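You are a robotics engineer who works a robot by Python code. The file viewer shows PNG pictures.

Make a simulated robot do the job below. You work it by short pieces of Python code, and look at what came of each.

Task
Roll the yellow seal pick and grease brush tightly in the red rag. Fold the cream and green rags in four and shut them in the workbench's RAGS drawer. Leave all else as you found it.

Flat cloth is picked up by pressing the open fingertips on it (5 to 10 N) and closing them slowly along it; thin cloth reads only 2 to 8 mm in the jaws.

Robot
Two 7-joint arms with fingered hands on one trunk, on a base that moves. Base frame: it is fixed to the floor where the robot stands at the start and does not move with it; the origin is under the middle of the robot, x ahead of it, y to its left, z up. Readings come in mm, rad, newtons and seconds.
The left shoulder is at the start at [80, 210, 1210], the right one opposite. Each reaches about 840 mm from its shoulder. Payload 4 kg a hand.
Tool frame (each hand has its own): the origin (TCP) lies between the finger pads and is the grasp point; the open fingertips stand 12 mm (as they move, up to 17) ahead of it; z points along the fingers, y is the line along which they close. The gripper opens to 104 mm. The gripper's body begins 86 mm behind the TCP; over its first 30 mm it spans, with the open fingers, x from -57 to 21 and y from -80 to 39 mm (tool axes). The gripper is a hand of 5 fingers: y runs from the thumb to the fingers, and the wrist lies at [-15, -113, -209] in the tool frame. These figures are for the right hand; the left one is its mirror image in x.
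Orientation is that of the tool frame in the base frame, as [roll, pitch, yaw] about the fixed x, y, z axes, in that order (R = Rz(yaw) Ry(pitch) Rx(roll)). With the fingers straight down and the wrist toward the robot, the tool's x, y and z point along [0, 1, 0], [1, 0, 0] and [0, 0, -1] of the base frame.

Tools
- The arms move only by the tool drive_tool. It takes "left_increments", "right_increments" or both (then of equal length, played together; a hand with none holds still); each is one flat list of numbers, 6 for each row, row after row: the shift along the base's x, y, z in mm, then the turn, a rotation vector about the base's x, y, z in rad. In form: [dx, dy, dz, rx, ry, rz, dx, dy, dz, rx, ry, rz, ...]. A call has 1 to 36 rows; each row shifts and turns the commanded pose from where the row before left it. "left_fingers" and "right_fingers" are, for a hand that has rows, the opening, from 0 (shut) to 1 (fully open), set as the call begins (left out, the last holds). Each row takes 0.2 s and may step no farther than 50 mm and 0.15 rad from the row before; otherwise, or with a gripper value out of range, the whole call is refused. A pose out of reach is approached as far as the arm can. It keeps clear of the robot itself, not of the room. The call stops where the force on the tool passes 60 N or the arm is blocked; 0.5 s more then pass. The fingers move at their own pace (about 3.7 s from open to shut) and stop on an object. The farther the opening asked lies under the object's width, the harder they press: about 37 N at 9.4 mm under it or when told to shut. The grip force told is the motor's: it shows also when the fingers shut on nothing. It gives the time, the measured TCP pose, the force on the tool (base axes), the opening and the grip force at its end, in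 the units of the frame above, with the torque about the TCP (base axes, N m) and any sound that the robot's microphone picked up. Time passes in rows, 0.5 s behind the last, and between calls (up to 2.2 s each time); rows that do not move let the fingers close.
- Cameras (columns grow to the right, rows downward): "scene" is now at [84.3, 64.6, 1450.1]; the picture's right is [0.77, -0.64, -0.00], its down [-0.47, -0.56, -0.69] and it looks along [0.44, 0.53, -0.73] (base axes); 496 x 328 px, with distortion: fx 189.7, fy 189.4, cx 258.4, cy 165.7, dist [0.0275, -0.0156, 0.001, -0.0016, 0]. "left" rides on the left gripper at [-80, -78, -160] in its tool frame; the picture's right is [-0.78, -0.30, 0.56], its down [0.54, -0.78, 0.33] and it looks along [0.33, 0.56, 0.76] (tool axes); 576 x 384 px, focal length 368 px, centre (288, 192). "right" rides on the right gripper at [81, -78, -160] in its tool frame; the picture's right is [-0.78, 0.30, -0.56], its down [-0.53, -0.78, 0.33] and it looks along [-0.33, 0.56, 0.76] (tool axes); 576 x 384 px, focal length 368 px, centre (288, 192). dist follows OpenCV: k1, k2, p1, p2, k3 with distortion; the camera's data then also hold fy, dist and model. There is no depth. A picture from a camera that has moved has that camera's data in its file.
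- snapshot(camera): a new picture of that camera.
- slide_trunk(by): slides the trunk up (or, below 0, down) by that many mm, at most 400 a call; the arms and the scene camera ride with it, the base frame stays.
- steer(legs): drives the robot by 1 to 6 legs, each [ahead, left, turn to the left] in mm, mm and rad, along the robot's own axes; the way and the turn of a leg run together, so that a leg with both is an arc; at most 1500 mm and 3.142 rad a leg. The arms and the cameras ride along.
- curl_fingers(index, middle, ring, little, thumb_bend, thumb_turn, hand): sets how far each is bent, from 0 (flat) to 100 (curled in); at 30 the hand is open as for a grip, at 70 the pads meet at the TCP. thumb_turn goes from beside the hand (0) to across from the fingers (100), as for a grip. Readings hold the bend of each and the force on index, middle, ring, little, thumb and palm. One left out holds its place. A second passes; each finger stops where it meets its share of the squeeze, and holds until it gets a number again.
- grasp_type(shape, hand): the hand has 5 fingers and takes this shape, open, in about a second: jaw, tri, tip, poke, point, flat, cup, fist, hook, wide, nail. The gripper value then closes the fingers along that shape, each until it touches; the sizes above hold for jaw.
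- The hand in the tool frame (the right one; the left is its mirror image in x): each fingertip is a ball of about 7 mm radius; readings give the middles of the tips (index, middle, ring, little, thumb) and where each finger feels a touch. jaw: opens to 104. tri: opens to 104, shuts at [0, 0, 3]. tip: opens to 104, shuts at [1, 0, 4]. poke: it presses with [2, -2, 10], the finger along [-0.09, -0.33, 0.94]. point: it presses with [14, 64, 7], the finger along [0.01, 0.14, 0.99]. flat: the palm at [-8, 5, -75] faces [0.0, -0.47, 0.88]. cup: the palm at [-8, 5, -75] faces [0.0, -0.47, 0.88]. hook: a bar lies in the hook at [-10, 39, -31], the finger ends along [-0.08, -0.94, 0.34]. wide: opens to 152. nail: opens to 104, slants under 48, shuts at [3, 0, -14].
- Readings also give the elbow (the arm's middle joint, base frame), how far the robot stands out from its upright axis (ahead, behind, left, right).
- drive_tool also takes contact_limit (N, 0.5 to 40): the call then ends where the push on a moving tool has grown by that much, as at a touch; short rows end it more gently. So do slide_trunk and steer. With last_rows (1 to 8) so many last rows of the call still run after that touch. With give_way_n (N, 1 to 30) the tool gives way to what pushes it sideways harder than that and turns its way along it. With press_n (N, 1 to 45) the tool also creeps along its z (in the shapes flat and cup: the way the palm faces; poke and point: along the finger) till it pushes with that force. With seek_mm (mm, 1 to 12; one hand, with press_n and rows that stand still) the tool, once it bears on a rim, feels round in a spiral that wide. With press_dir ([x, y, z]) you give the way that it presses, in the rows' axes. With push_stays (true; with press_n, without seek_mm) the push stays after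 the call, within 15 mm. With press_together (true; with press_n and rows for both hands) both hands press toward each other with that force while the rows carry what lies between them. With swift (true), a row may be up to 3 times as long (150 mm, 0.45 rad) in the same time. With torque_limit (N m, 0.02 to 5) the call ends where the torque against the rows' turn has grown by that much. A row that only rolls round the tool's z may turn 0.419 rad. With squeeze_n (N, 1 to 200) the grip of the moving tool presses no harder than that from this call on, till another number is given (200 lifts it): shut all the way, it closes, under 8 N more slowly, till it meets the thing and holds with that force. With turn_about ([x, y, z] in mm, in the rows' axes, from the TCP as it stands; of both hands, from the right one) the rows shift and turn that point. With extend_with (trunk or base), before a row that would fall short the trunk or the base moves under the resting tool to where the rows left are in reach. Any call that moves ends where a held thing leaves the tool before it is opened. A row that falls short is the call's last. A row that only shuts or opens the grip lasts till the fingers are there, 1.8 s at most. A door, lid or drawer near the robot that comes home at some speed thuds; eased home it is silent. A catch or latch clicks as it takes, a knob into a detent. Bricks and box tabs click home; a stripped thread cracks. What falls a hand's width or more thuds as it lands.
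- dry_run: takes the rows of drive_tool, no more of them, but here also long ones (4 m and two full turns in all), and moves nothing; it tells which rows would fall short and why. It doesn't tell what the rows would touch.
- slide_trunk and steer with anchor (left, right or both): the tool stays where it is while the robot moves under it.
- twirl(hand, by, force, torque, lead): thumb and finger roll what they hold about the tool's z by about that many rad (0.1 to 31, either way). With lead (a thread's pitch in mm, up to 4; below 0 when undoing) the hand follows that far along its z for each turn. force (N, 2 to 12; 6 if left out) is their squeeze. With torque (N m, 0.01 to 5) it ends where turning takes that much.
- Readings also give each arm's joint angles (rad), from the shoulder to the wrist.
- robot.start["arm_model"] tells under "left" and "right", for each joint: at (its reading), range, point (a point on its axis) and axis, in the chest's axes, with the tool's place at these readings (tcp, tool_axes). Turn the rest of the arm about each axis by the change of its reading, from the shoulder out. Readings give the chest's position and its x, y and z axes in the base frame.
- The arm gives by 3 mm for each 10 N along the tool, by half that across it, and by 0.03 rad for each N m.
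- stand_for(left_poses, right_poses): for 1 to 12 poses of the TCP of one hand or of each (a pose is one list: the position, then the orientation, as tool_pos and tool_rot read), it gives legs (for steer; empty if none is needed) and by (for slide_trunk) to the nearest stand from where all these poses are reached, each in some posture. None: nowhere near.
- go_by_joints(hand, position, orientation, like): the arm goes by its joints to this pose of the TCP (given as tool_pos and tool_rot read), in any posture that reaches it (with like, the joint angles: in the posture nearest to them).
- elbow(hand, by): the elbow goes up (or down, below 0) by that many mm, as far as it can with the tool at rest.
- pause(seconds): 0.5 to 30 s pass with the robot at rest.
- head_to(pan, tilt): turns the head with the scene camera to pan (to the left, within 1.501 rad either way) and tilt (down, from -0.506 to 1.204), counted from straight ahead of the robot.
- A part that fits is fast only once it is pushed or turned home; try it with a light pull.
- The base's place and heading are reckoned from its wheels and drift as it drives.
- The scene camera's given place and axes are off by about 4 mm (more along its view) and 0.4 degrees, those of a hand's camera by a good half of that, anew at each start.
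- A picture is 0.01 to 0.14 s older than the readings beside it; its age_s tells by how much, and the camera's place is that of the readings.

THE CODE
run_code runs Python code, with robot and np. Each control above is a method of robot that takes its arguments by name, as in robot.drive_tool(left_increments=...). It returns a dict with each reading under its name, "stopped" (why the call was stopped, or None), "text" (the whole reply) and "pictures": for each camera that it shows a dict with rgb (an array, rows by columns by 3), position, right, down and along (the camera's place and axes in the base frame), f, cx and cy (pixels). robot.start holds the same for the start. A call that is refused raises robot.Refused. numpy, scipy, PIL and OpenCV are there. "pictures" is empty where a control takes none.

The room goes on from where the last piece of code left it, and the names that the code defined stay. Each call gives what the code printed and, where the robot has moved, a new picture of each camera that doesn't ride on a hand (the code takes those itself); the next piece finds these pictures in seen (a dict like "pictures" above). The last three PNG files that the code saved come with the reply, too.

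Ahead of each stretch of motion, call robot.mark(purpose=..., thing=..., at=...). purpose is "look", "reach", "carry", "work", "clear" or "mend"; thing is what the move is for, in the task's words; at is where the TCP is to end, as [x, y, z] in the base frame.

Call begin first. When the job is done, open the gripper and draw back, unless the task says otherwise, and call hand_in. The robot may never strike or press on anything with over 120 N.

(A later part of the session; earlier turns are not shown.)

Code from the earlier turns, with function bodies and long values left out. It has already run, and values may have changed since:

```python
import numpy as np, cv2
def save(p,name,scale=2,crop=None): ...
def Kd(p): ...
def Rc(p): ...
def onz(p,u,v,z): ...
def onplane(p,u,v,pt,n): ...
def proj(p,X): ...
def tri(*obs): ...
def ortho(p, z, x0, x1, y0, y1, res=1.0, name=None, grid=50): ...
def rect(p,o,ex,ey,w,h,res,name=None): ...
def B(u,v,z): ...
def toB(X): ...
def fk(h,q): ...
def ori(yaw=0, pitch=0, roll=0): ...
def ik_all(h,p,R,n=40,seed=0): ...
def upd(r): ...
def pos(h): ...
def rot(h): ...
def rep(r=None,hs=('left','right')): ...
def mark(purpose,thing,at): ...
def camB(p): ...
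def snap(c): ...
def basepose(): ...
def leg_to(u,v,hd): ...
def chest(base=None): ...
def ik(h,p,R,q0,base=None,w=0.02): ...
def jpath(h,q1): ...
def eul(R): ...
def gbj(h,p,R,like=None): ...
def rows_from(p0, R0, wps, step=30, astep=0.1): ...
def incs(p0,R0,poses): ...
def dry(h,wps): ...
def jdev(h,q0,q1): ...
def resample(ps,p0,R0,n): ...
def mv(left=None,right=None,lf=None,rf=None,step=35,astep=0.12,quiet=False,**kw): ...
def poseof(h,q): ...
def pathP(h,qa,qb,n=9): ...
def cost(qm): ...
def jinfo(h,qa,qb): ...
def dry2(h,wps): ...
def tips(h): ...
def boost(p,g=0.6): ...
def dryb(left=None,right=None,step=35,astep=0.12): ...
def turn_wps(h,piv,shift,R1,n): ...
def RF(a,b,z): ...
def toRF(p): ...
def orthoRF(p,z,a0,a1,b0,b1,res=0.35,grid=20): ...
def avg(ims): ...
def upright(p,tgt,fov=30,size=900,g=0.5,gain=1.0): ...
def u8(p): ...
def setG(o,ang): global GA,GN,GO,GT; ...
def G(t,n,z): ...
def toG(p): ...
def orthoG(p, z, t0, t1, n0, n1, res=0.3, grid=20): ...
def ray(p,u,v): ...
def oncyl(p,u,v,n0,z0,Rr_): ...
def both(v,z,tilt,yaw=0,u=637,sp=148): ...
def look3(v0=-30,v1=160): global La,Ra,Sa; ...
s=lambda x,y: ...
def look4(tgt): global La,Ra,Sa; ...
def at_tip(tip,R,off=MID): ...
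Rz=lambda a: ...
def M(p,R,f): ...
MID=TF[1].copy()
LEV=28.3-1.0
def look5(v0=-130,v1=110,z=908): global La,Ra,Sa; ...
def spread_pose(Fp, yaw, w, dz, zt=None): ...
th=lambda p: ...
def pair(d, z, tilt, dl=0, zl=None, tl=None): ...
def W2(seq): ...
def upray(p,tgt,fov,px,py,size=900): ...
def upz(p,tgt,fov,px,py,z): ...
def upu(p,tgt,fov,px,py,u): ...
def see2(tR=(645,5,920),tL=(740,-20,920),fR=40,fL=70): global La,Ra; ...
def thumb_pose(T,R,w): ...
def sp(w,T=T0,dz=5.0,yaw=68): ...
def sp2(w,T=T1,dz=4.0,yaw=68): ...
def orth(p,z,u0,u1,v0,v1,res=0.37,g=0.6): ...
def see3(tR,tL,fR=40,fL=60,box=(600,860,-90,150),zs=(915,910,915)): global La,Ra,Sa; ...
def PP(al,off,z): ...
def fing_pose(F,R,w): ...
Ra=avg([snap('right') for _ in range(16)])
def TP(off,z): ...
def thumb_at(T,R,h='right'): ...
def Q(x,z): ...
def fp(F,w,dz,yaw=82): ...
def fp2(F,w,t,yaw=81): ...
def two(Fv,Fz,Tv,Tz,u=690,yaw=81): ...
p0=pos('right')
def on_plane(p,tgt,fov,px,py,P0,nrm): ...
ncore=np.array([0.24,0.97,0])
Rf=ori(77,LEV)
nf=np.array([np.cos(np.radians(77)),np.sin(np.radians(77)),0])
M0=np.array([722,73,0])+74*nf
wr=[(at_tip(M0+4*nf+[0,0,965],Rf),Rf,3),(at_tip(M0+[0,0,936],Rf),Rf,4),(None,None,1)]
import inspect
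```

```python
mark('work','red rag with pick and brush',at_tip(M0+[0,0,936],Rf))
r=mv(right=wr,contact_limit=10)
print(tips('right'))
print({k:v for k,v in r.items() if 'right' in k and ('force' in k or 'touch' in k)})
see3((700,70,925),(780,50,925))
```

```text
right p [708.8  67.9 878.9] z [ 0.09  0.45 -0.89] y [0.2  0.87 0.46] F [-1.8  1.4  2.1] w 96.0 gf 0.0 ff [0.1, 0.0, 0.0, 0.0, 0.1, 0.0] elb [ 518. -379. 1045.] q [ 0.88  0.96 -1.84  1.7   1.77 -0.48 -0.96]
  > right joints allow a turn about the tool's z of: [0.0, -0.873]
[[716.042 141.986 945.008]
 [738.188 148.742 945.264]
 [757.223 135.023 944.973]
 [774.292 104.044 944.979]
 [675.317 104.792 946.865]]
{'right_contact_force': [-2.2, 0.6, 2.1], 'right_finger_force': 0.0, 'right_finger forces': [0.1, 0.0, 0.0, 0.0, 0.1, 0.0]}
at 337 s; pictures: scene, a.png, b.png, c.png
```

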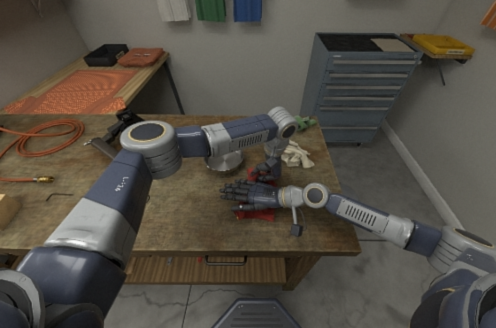

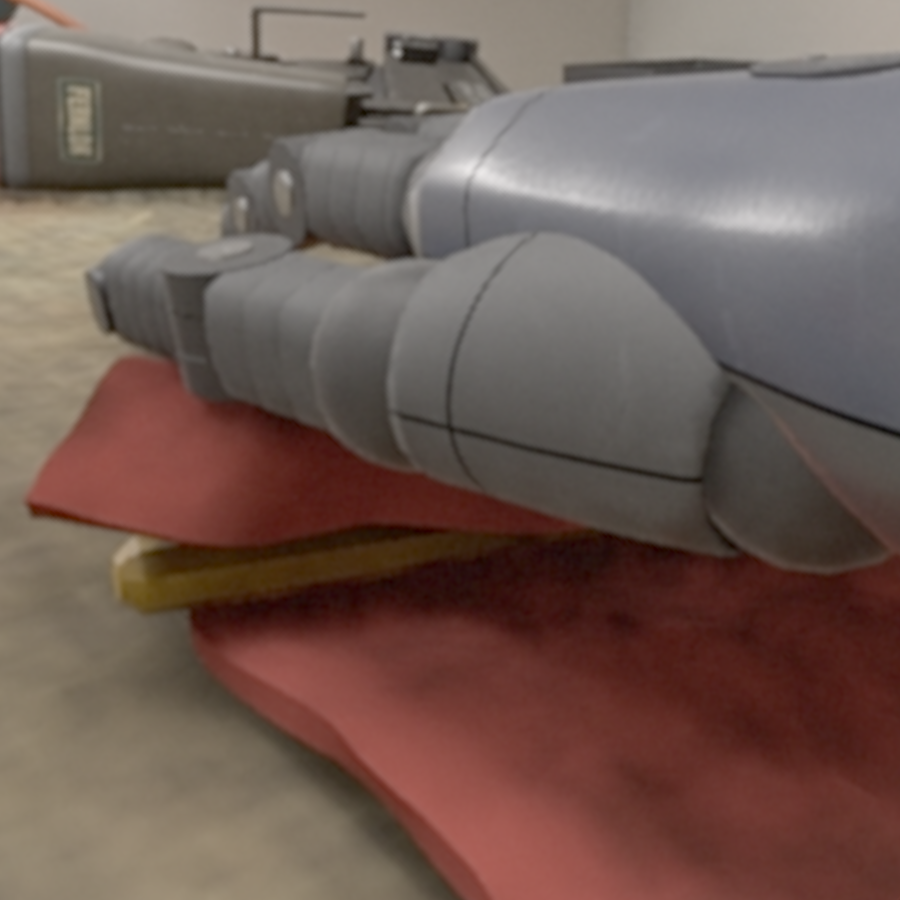

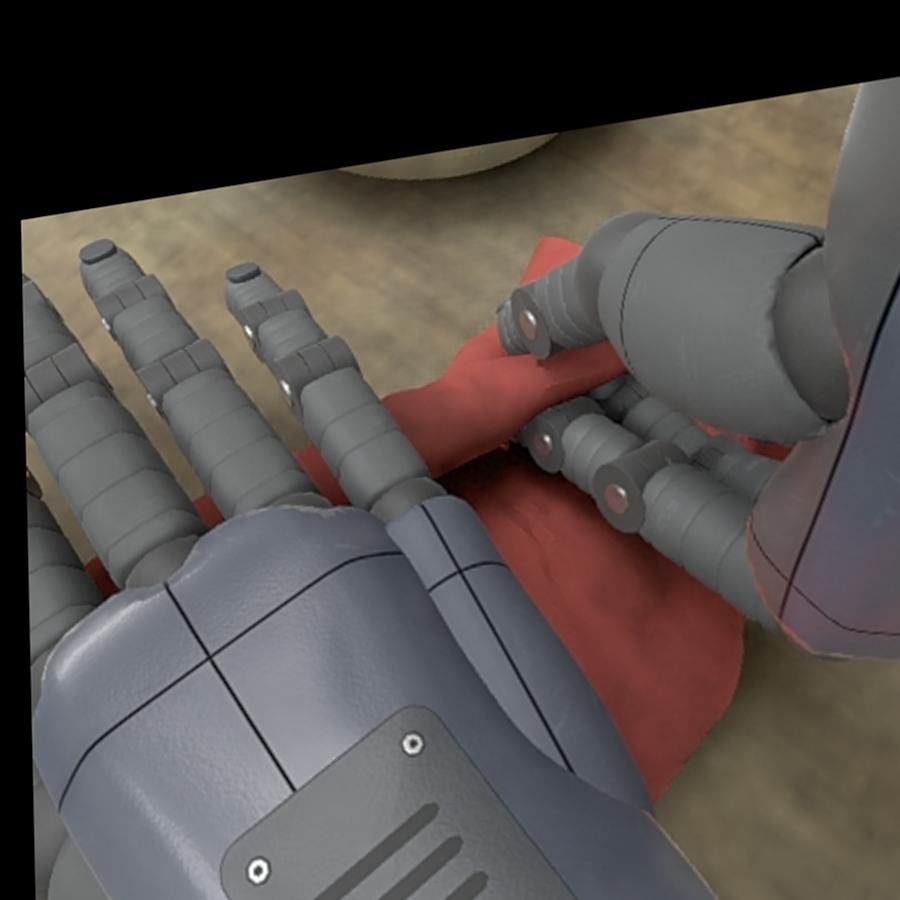

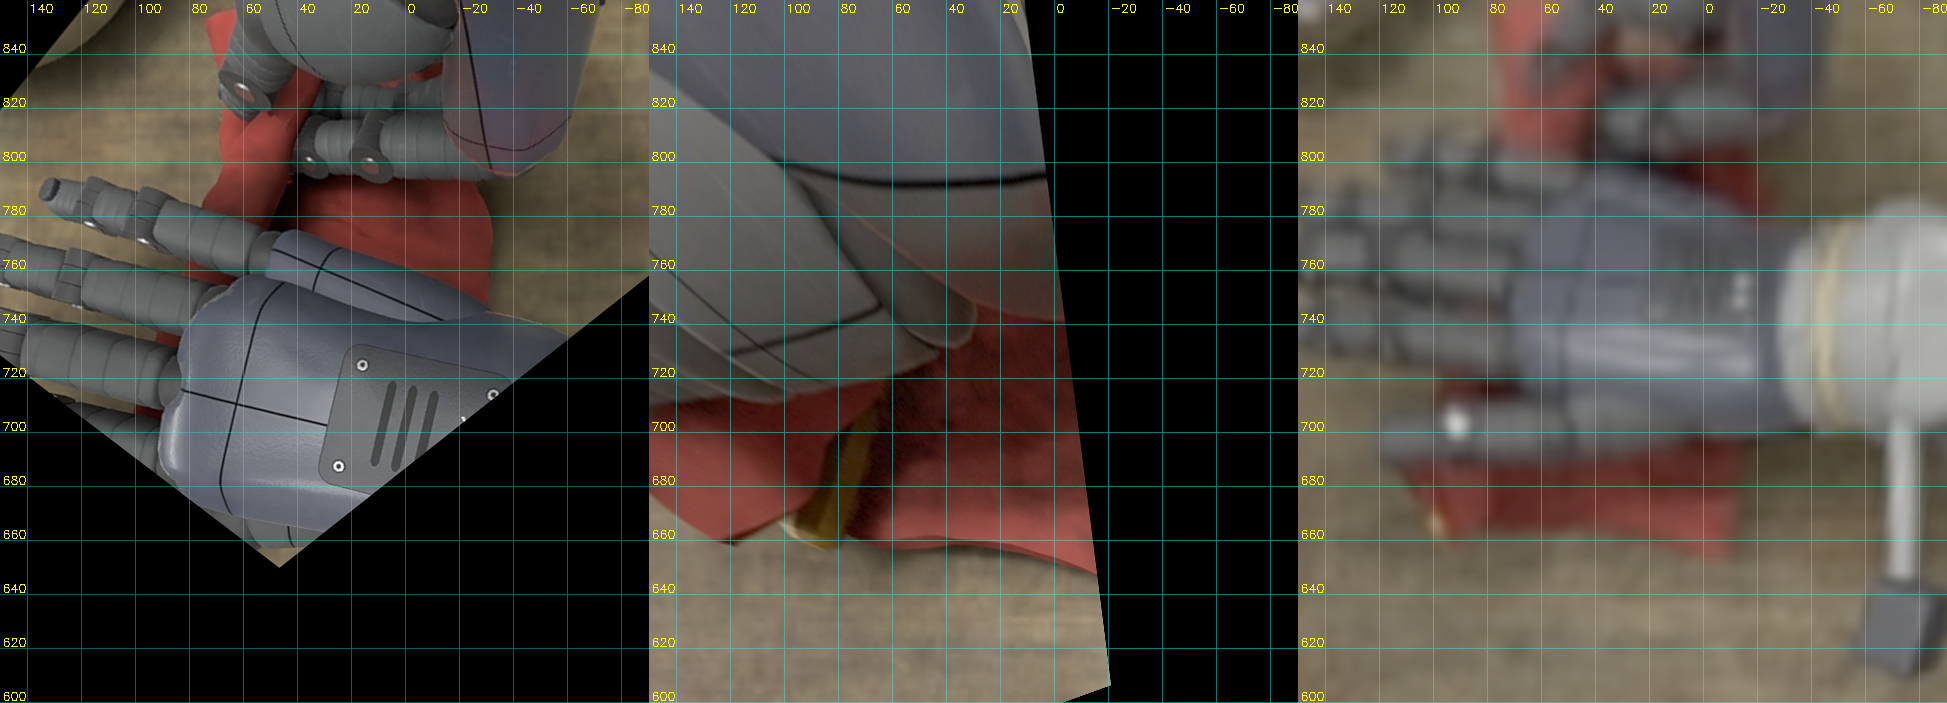

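```python
print(r['stopped']); print(r['text'])
print(at_tip(M0+[0,0,936],Rf), M0, MID)
print(robot.start['arm_model']['right'])
```

```text
None
t: 337.2
left_tool_pos: [733.9, 349.0, 922.8]
left_tool_rot: [-2.354, -0.005, 0.182]
left_contact_force: [2.3, 2.8, -0.5]
left_moment: [-0.51, 0.53, 0.06]
left_gripper_width: 0.0
left_finger_force: 9.9
left_shape: tri
left_bend: [68.0, 71.0, 100.0, 100.0, 70.0, 100.0]
left_finger forces: [0.0, 0.0, 0.1, 0.1, 0.1, 0.1]
left_fingertips: [[-8.6, 2.2, 4.3], [10.6, -0.1, 3.9], [24.9, -3.6, -64.9], [36.8, -4.8, -69.8], [2.5, -15.1, 3.9]]
left_joint angles: [-0.084, 1.475, -1.639, 0.948, 1.431, -1.56, -0.738]
left_elbow: [530.0, 479.0, 1185.0]
right_tool_pos: [628.9, 334.0, 878.9]
right_tool_rot: [2.665, -0.008, -2.972]
right_contact_force: [-2.2, 0.6, 2.1]
right_moment: [-0.34, -0.24, -0.24]
right_gripper_width: 96.0
right_finger_force: 0.0
right_shape: flat
right_bend: [1.0, 0.0, 0.0, 0.0, 70.0, 0.0]
right_finger forces: [0.1, 0.0, 0.0, 0.0, 0.1, 0.0]
right_fingertips: [[9.9, 95.9, -24.8], [-10.2, 106.3, -19.9], [-31.8, 98.1, -24.0], [-55.3, 74.7, -36.3], [41.4, 56.4, -47.0]]
right_joint angles: [0.88, 0.962, -1.841, 1.698, 1.77, -0.483, -0.958]
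right_elbow: [624.0, -152.1, 1045.0]
right joints allow a turn about the tool's z of: [0.0, -0.873]
trunk travel left (down, up): [-587.0, 253.0]
robot x, y, heading: [260.0, 146.7, 0.396]
stands out: [570.0, 270.0, 280.0, 490.0]
chest position: [261.9, 144.7, 1212.2]
chest axes: [[0.9235, 0.3835, -0.0029], [-0.3835, 0.9235, 0.0008], [0.003, 0.0004, 1.0]]
head pan, tilt: [0.002, 0.852]
[709.372  67.647 879.131] [738.646 145.103   0.   ] [-11.2 105.7 -19.4]
{'at': [-1.16518, 1.10392, 0.76236, 1.67866, -0.96953, -1.6893, -0.06213], 'range': [[-1.8675, 1.8675], [-1.15192, 2.16421], [-2.56563, 2.56563], [0.03491, 2.56563], [-2.86234, 2.86234], [-2.00713, 2.00713], [-3.00197, 3.00197]], 'point': [[77.9, -212.3, 69.8], [78.0, -212.2, -0.2], [109.8, -138.3, -40.5], [168.7, 33.7, -147.5], [229.1, 11.2, -73.6], [375.9, -1.6, 67.5], [418.1, -1.6, 11.6]], 'axis': [[0.0016, 0.0018, -1.0], [0.9188, -0.3947, 0.0008], [0.3531, 0.8213, -0.4481], [0.5428, -0.57, -0.6168], [0.7195, -0.0631, 0.6916], [-0.0501, -0.998, -0.039], [0.6028, 0.0009, -0.7979]], 'slides': [False, False, False, False, False, False, False], 'tcp': [489.7, 13.6, -141.6], 'tool_axes': [[0.0005, 1.0, 0.0015], [1.0, -0.0005, 0.0012], [0.0012, 0.0015, -1.0]]}
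at 337 s; pictures: none, as the robot has not moved
```

```python
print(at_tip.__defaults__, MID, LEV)
print(Rf, rot('right'))
print(Rf@MID, rot('right')@MID)
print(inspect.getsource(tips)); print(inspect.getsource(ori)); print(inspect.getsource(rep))
```

```text
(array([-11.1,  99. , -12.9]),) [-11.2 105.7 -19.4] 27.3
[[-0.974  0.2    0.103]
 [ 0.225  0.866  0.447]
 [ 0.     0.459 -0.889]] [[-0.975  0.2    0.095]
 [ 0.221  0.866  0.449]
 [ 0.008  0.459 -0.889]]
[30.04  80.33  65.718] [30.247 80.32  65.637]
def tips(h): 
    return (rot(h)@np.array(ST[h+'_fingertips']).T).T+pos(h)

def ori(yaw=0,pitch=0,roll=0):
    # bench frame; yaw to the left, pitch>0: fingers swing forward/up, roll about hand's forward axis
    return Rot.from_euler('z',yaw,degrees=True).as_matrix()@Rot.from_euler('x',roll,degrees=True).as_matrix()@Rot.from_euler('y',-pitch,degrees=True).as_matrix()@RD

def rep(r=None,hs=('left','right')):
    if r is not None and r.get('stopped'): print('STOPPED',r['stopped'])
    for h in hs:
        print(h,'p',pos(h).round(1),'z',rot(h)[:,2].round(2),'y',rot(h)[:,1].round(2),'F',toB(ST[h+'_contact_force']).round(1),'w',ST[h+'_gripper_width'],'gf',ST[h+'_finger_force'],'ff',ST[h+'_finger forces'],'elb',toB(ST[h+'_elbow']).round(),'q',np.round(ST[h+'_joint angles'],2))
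at 337 s; pictures: none, as the robot has not moved
```

```python
def at_tip(tip,R,off=None): return np.array(tip,float)-R@(MID if off is None else off)
mark('work','red rag with pick and brush',at_tip(M0+[0,0,934],Rf))
r=mv(right=[(at_tip(M0+[0,0,934],Rf),Rf,3),(None,None,2)],contact_limit=7)
print(tips('right'))
see3((700,70,920),(780,50,925))
```

```text
right p [708.8  65.1 868.7] z [ 0.11  0.45 -0.89] y [0.2  0.86 0.46] F [-0.4  1.6  2.7] w 96.0 gf 0.0 ff [0.0, 0.0, 0.0, 0.1, 0.3, 0.0] elb [ 513. -380. 1040.] q [ 0.9   0.94 -1.86  1.69  1.78 -0.47 -1.  ]
  > right joints allow a turn about the tool's z of: [0.0, -0.873]
[[715.874 139.099 934.932]
 [738.07  145.678 935.424]
 [756.997 131.807 935.321]
 [773.816 100.692 935.483]
 [675.449 103.094 936.623]]
at 340 s; pictures: scene, a.png, b.png, c.png
```

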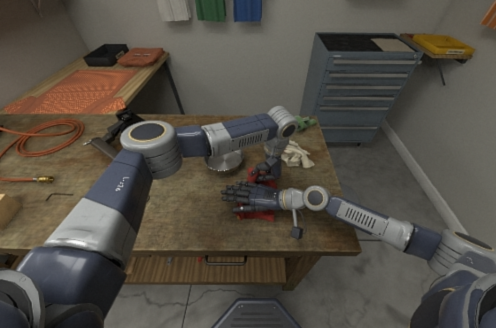

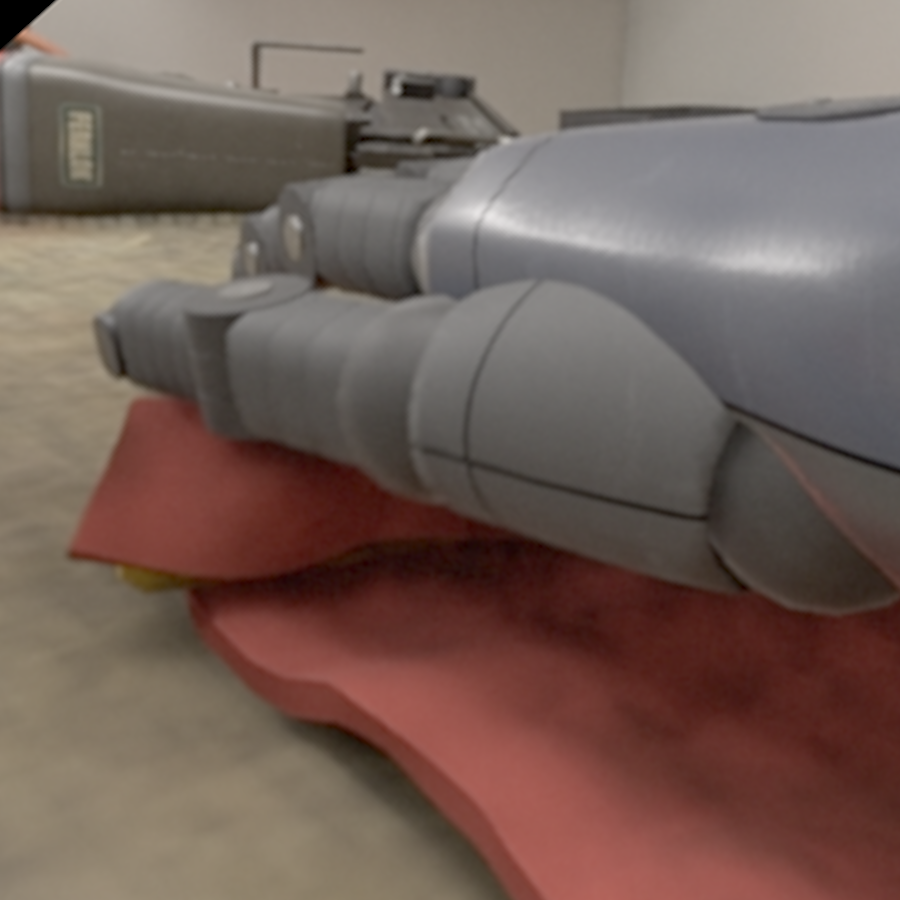

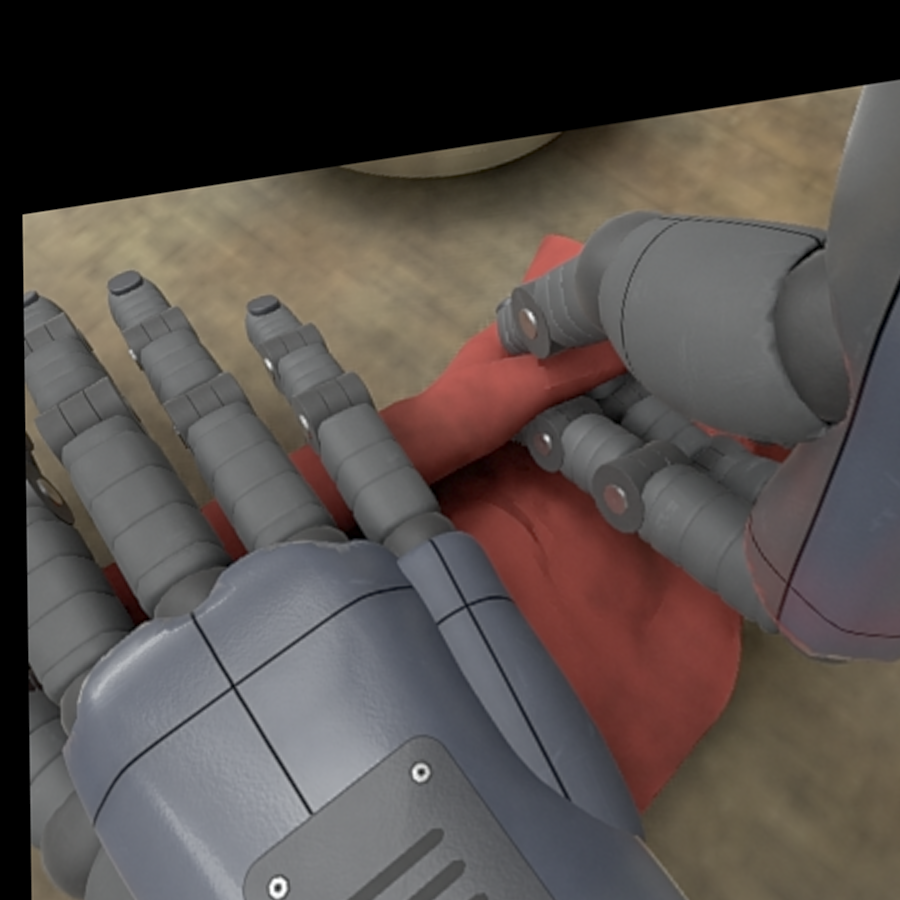

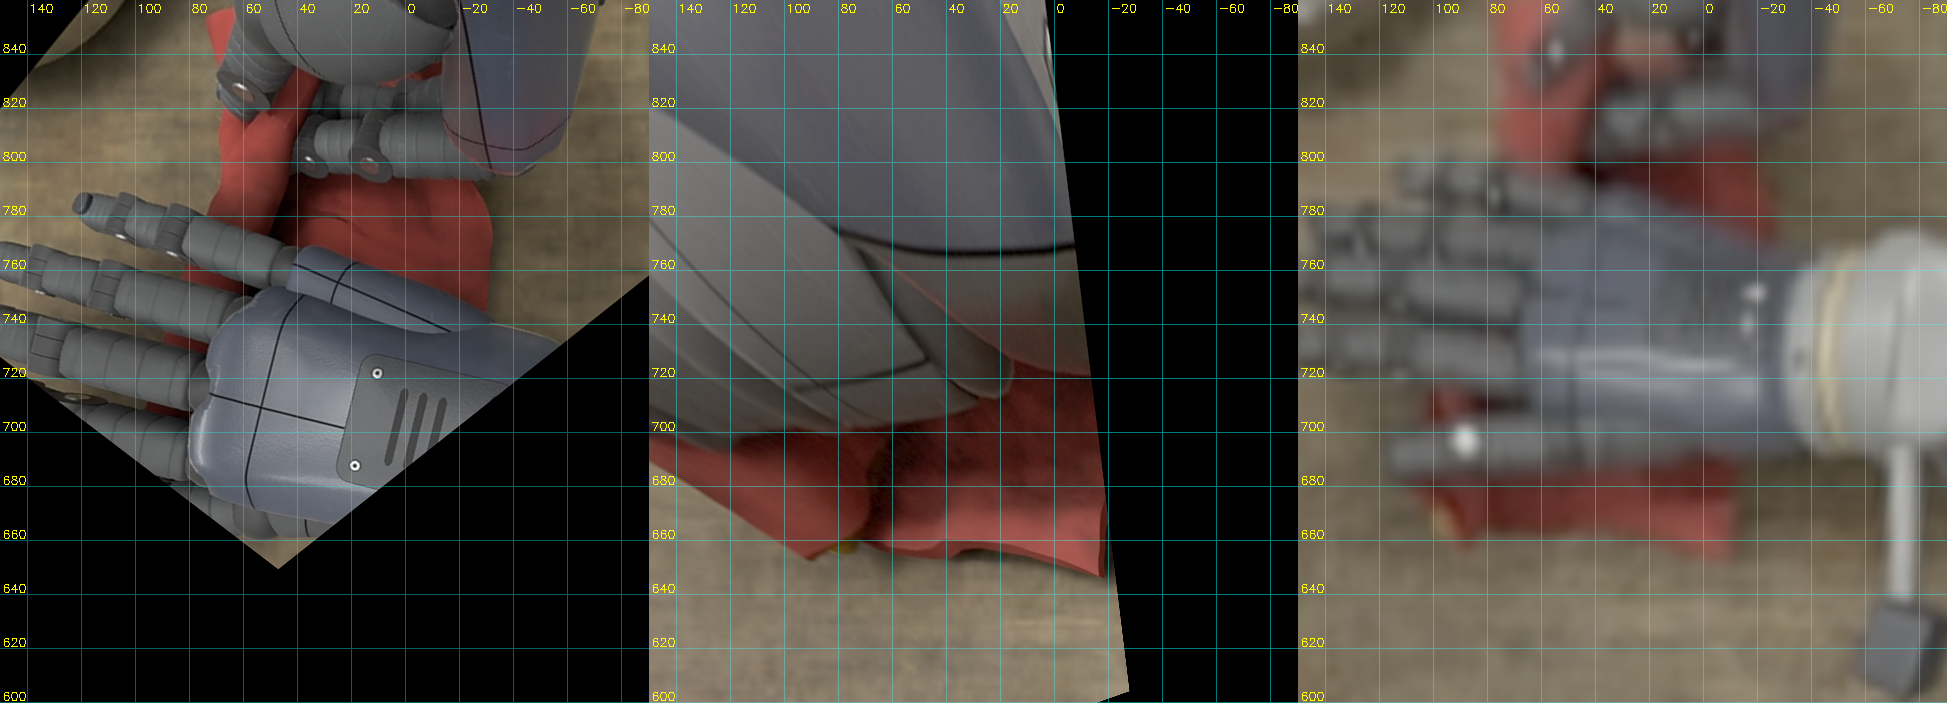

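```python
pL=pos('left');RL=rot('left')
wl=[(pL+[0,-5,12],None,6),(pL+[4,-22,28],None,2),(pL+[25,-25,75],ori(-102,-35),3)]
print(dry('left',wl))
mark('clear','red rag with pick and brush',pL+[25,-25,75])
r=mv(left=wl,lf=0.35)
see3((700,70,920),(790,50,925),fL=50)
```

```text
11 every row is in reach
left fingertips at the last pose, as now bent (base frame): [[758.0, 334.0, 993.0], [777.0, 340.0, 995.0], [797.0, 307.0, 1054.0], [809.0, 307.0, 1059.0], [765.0, 350.0, 1004.0]]
None
left p [837.1  16.4 998.2] z [ 0.12  0.56 -0.82] y [-0.17 -0.8  -0.57] F [1.6 0.6 0.6] w 37.0 gf 0.1 ff [0.0, 0.0, 0.1, 0.0, 0.0, 0.0] elb [ 674.  237. 1215.] q [-0.09  1.59 -1.5   0.82  1.56 -1.61 -0.87]
  > left joints allow a turn about the tool's z of: [0.524, -2.967]
at 342 s; pictures: scene, a.png, b.png, c.png
```

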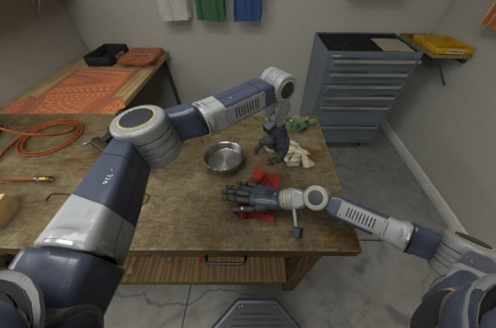

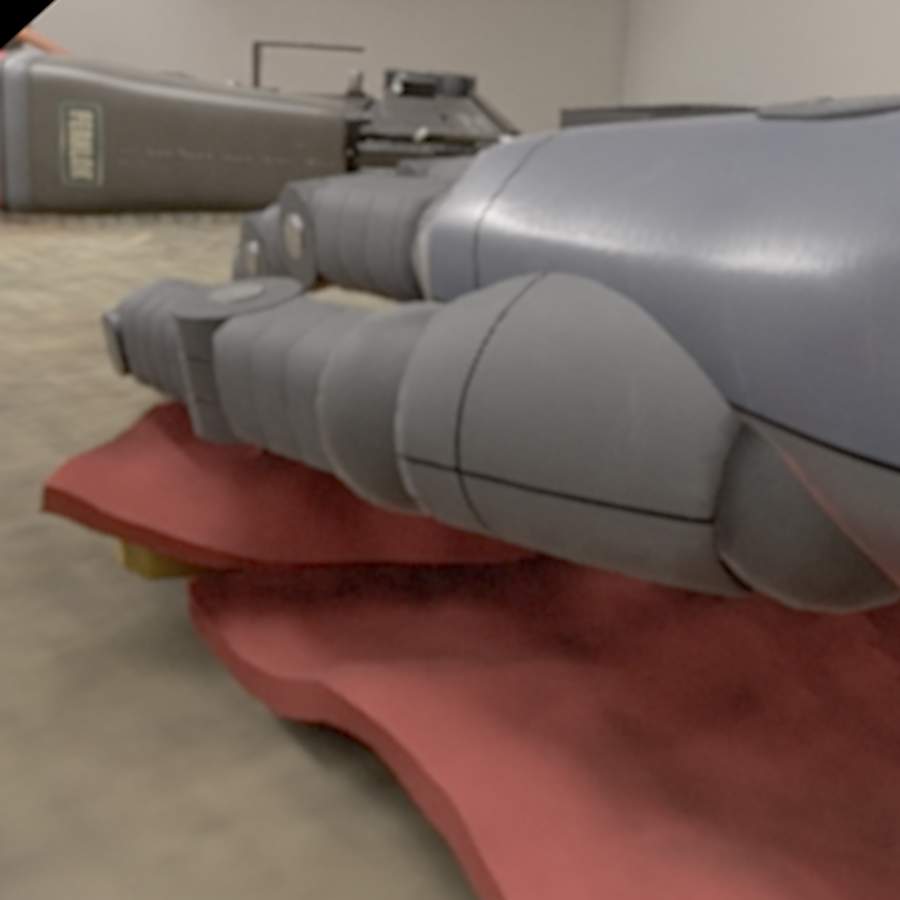

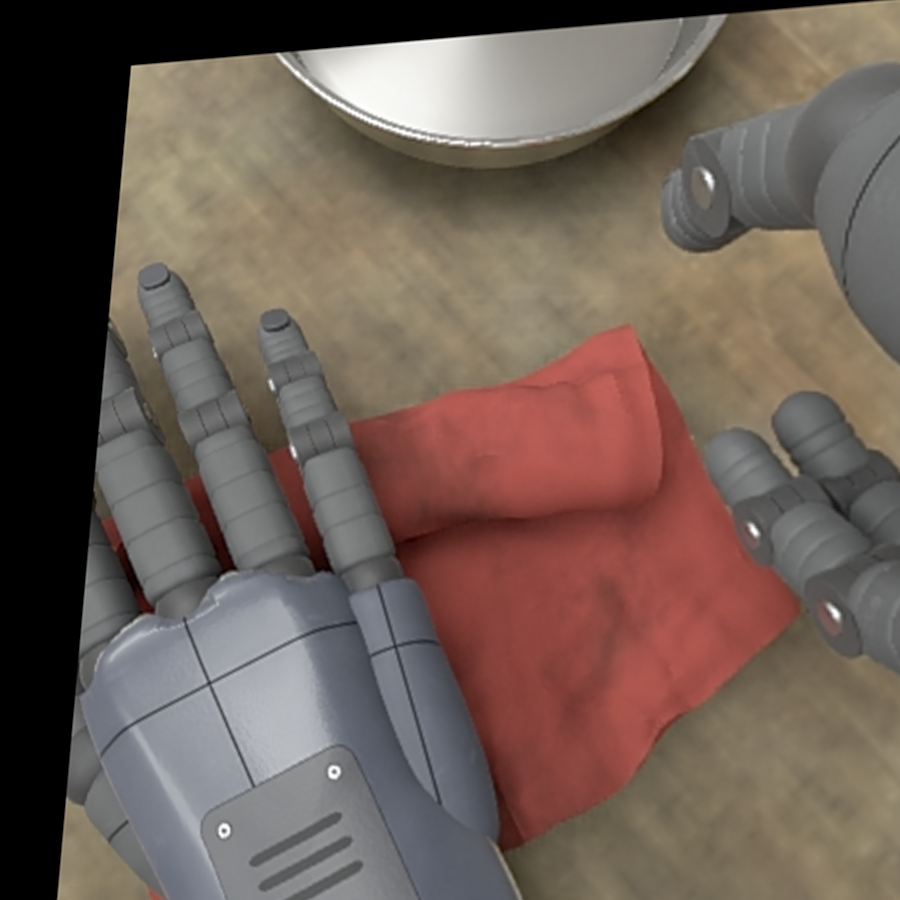

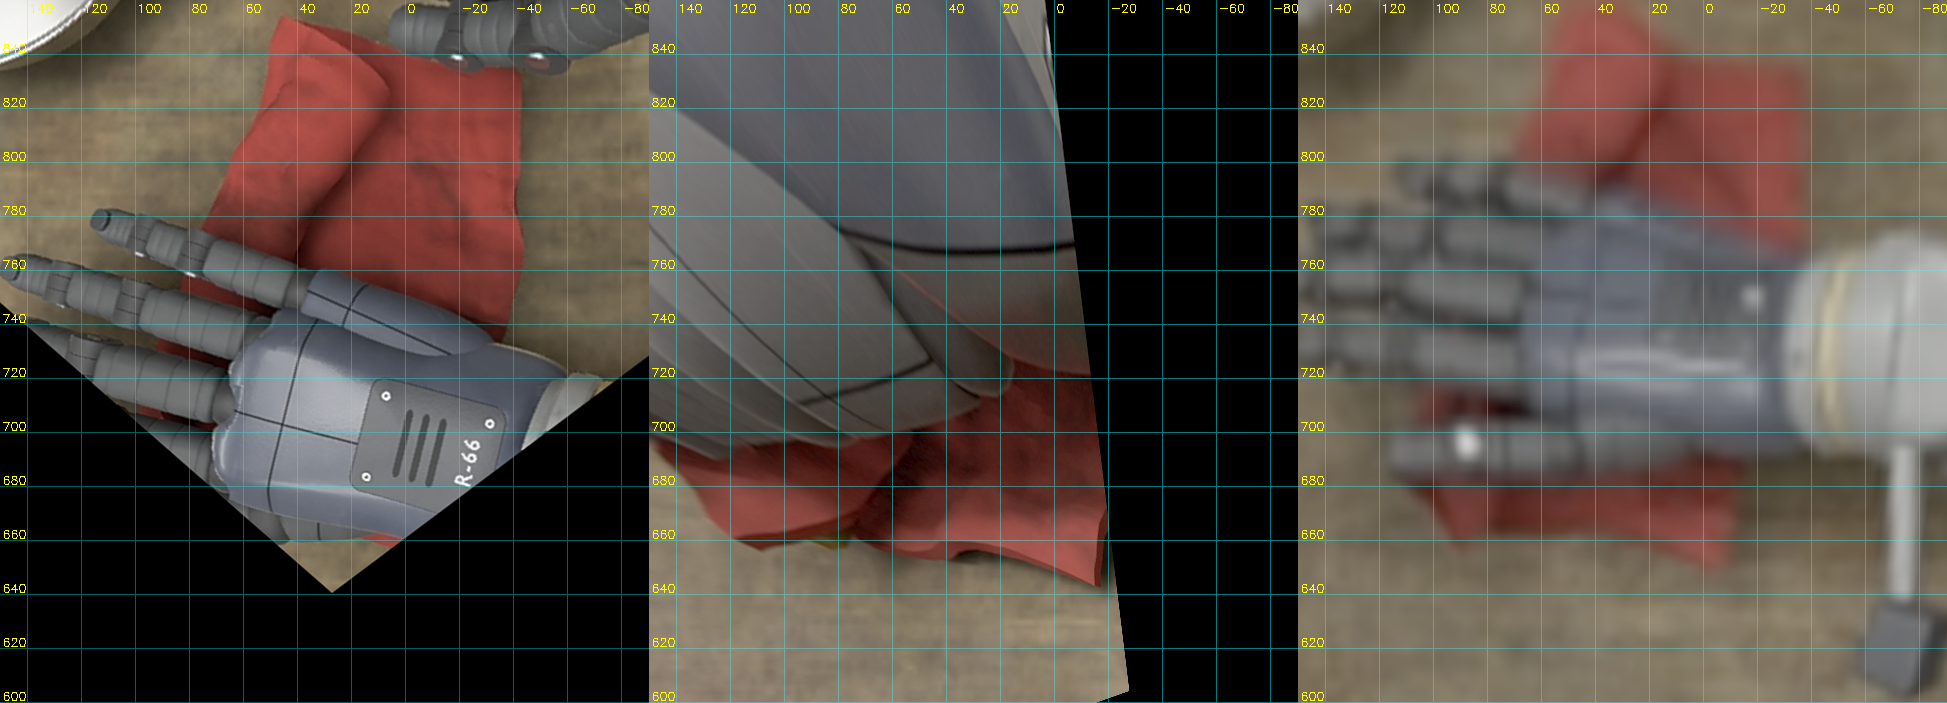

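```python
T0=tips('right')[1].copy()
R1=ori(79,LEV)
T1=np.array([T0[0]-11,T0[1]-44,934])
w=[(at_tip(T1,R1),R1,8),(None,None,1)]
dry('right',w)
mark('work','red rag with pick and brush',at_tip(T1,R1))
r=mv(right=w,contact_limit=12)
print(tips('right'))
see3((690,50,920),(790,30,925),fL=50)
```

```text
9 every row is in reach
right fingertips at the last pose, as now bent (base frame): [[613.0, 357.0, 934.0], [631.0, 372.0, 934.0], [655.0, 367.0, 934.0], [682.0, 347.0, 935.0], [594.0, 306.0, 935.0]]
right p [699.7  20.  868.4] z [ 0.09  0.45 -0.89] y [0.17 0.87 0.46] F [-0.4  2.5 -1.6] w 96.0 gf 0.2 ff [0.1, 0.0, 0.1, 0.0, 0.0, 0.0] elb [ 475. -398. 1036.] q [ 1.07  0.93 -1.86  1.7   1.89 -0.64 -1.19]
  > right joints allow a turn about the tool's z of: [0.175, -1.396]
[[703.725  94.362 934.411]
 [725.625 101.868 934.868]
 [745.117  88.804 934.793]
 [763.229  58.422 935.034]
 [665.326  54.93  935.5  ]]
at 344 s; pictures: scene, a.png, b.png, c.png
```

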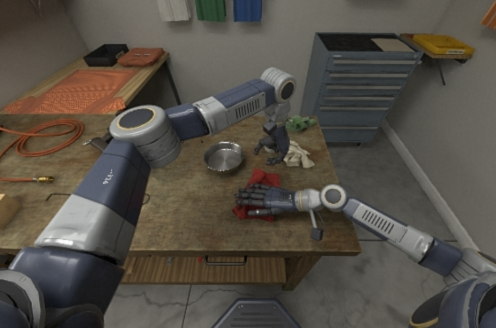

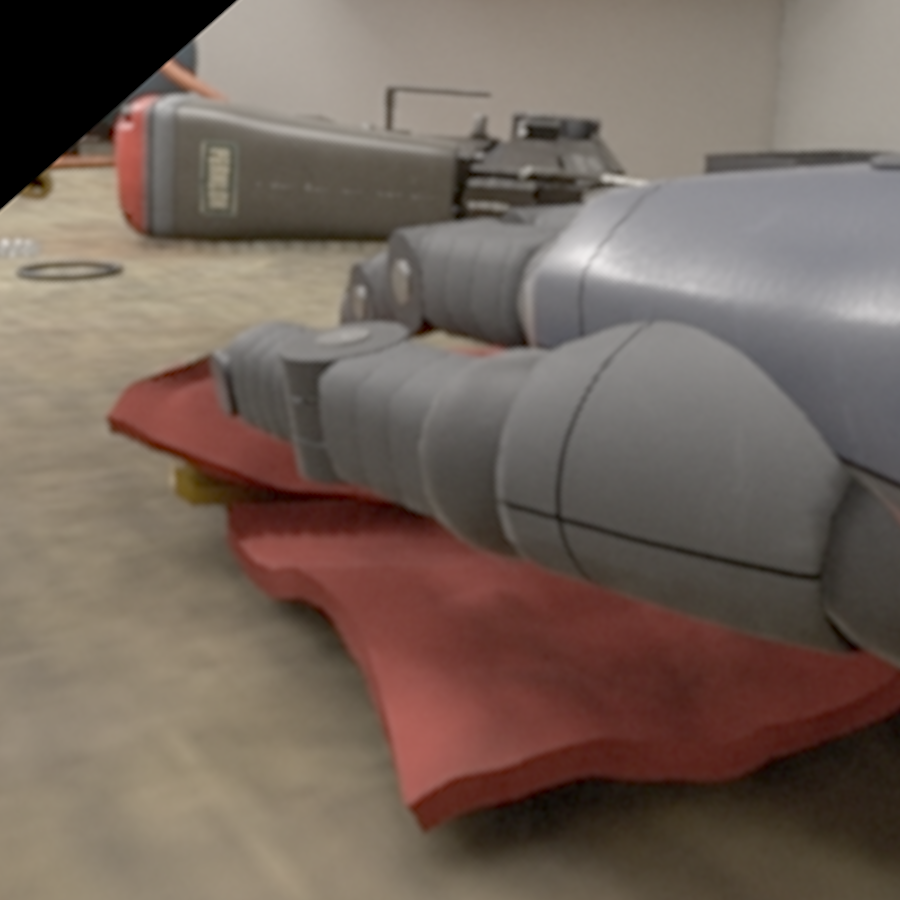

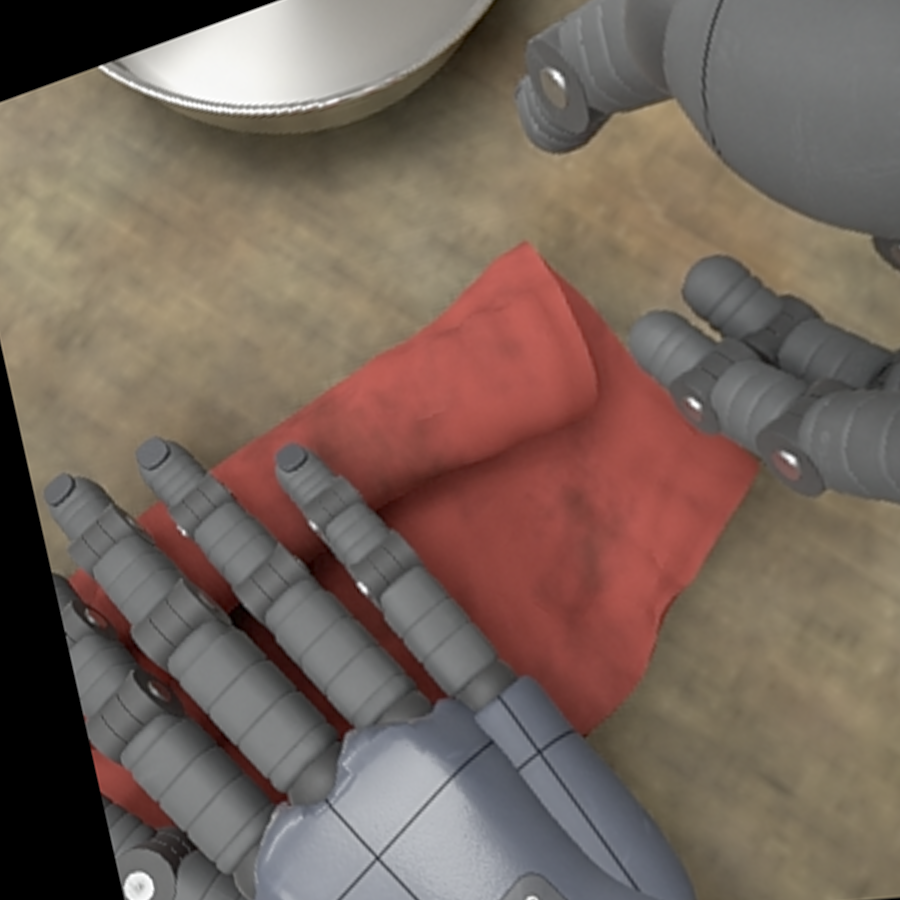

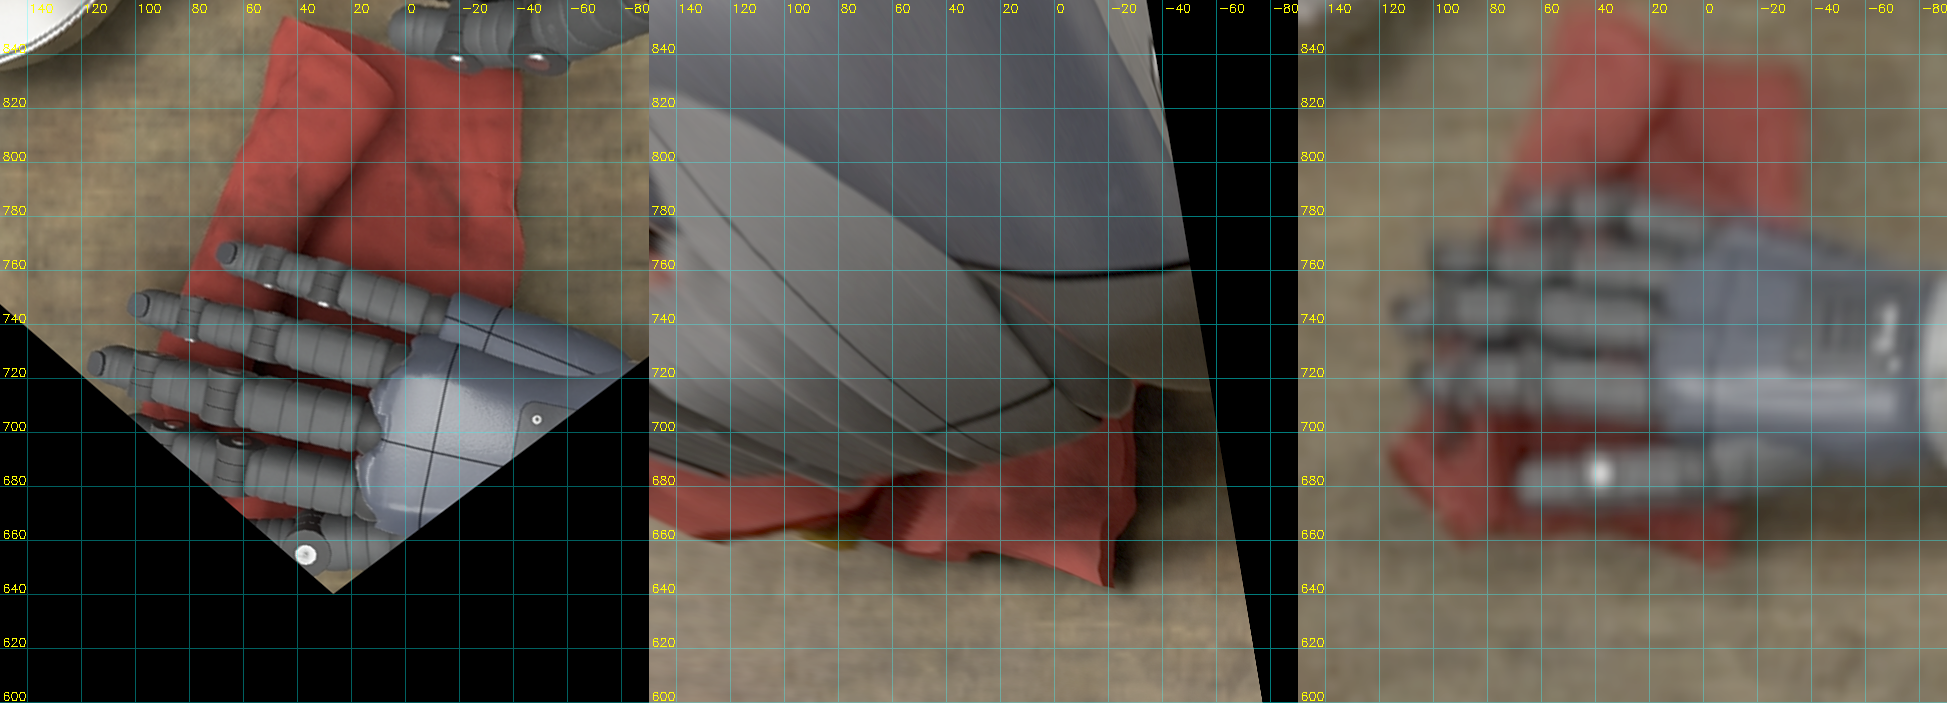

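```python
R1=ori(77,24)
T1=np.array([728,108,927])
w=[(at_tip(T1,R1),R1,3),(None,None,2)]
dry('right',w)
mark('work','red rag with pick and brush',at_tip(T1,R1))
r=mv(right=w,contact_limit=8)
print(tips('right'))
print([l for l in r['text'].split('\n') if 'touch' in l])
see3((690,60,915),(760,50,920),fR=30,fL=50)
```

```text
5 every row is in reach
right fingertips at the last pose, as now bent (base frame): [[611.0, 364.0, 928.0], [630.0, 379.0, 927.0], [653.0, 373.0, 928.0], [680.0, 352.0, 929.0], [590.0, 315.0, 932.0]]
right p [697.5  24.2 866.4] z [ 0.09  0.4  -0.91] y [0.21 0.89 0.41] F [ 0.6 -1.4 -1. ] w 96.0 gf 0.0 ff [0.0, 0.1, 0.0, 0.0, 0.0, 0.1] elb [ 491. -404. 1054.] q [ 1.02  1.   -1.91  1.75  1.78 -0.53 -1.01]
  > right joints allow a turn about the tool's z of: [0.175, -1.222]
[[705.258 101.785 928.33 ]
 [727.444 108.415 928.166]
 [746.398  94.589 928.586]
 [763.141  64.246 930.54 ]
 [665.337  64.047 931.897]]
[]
at 346 s; pictures: scene, a.png, b.png, c.png
```

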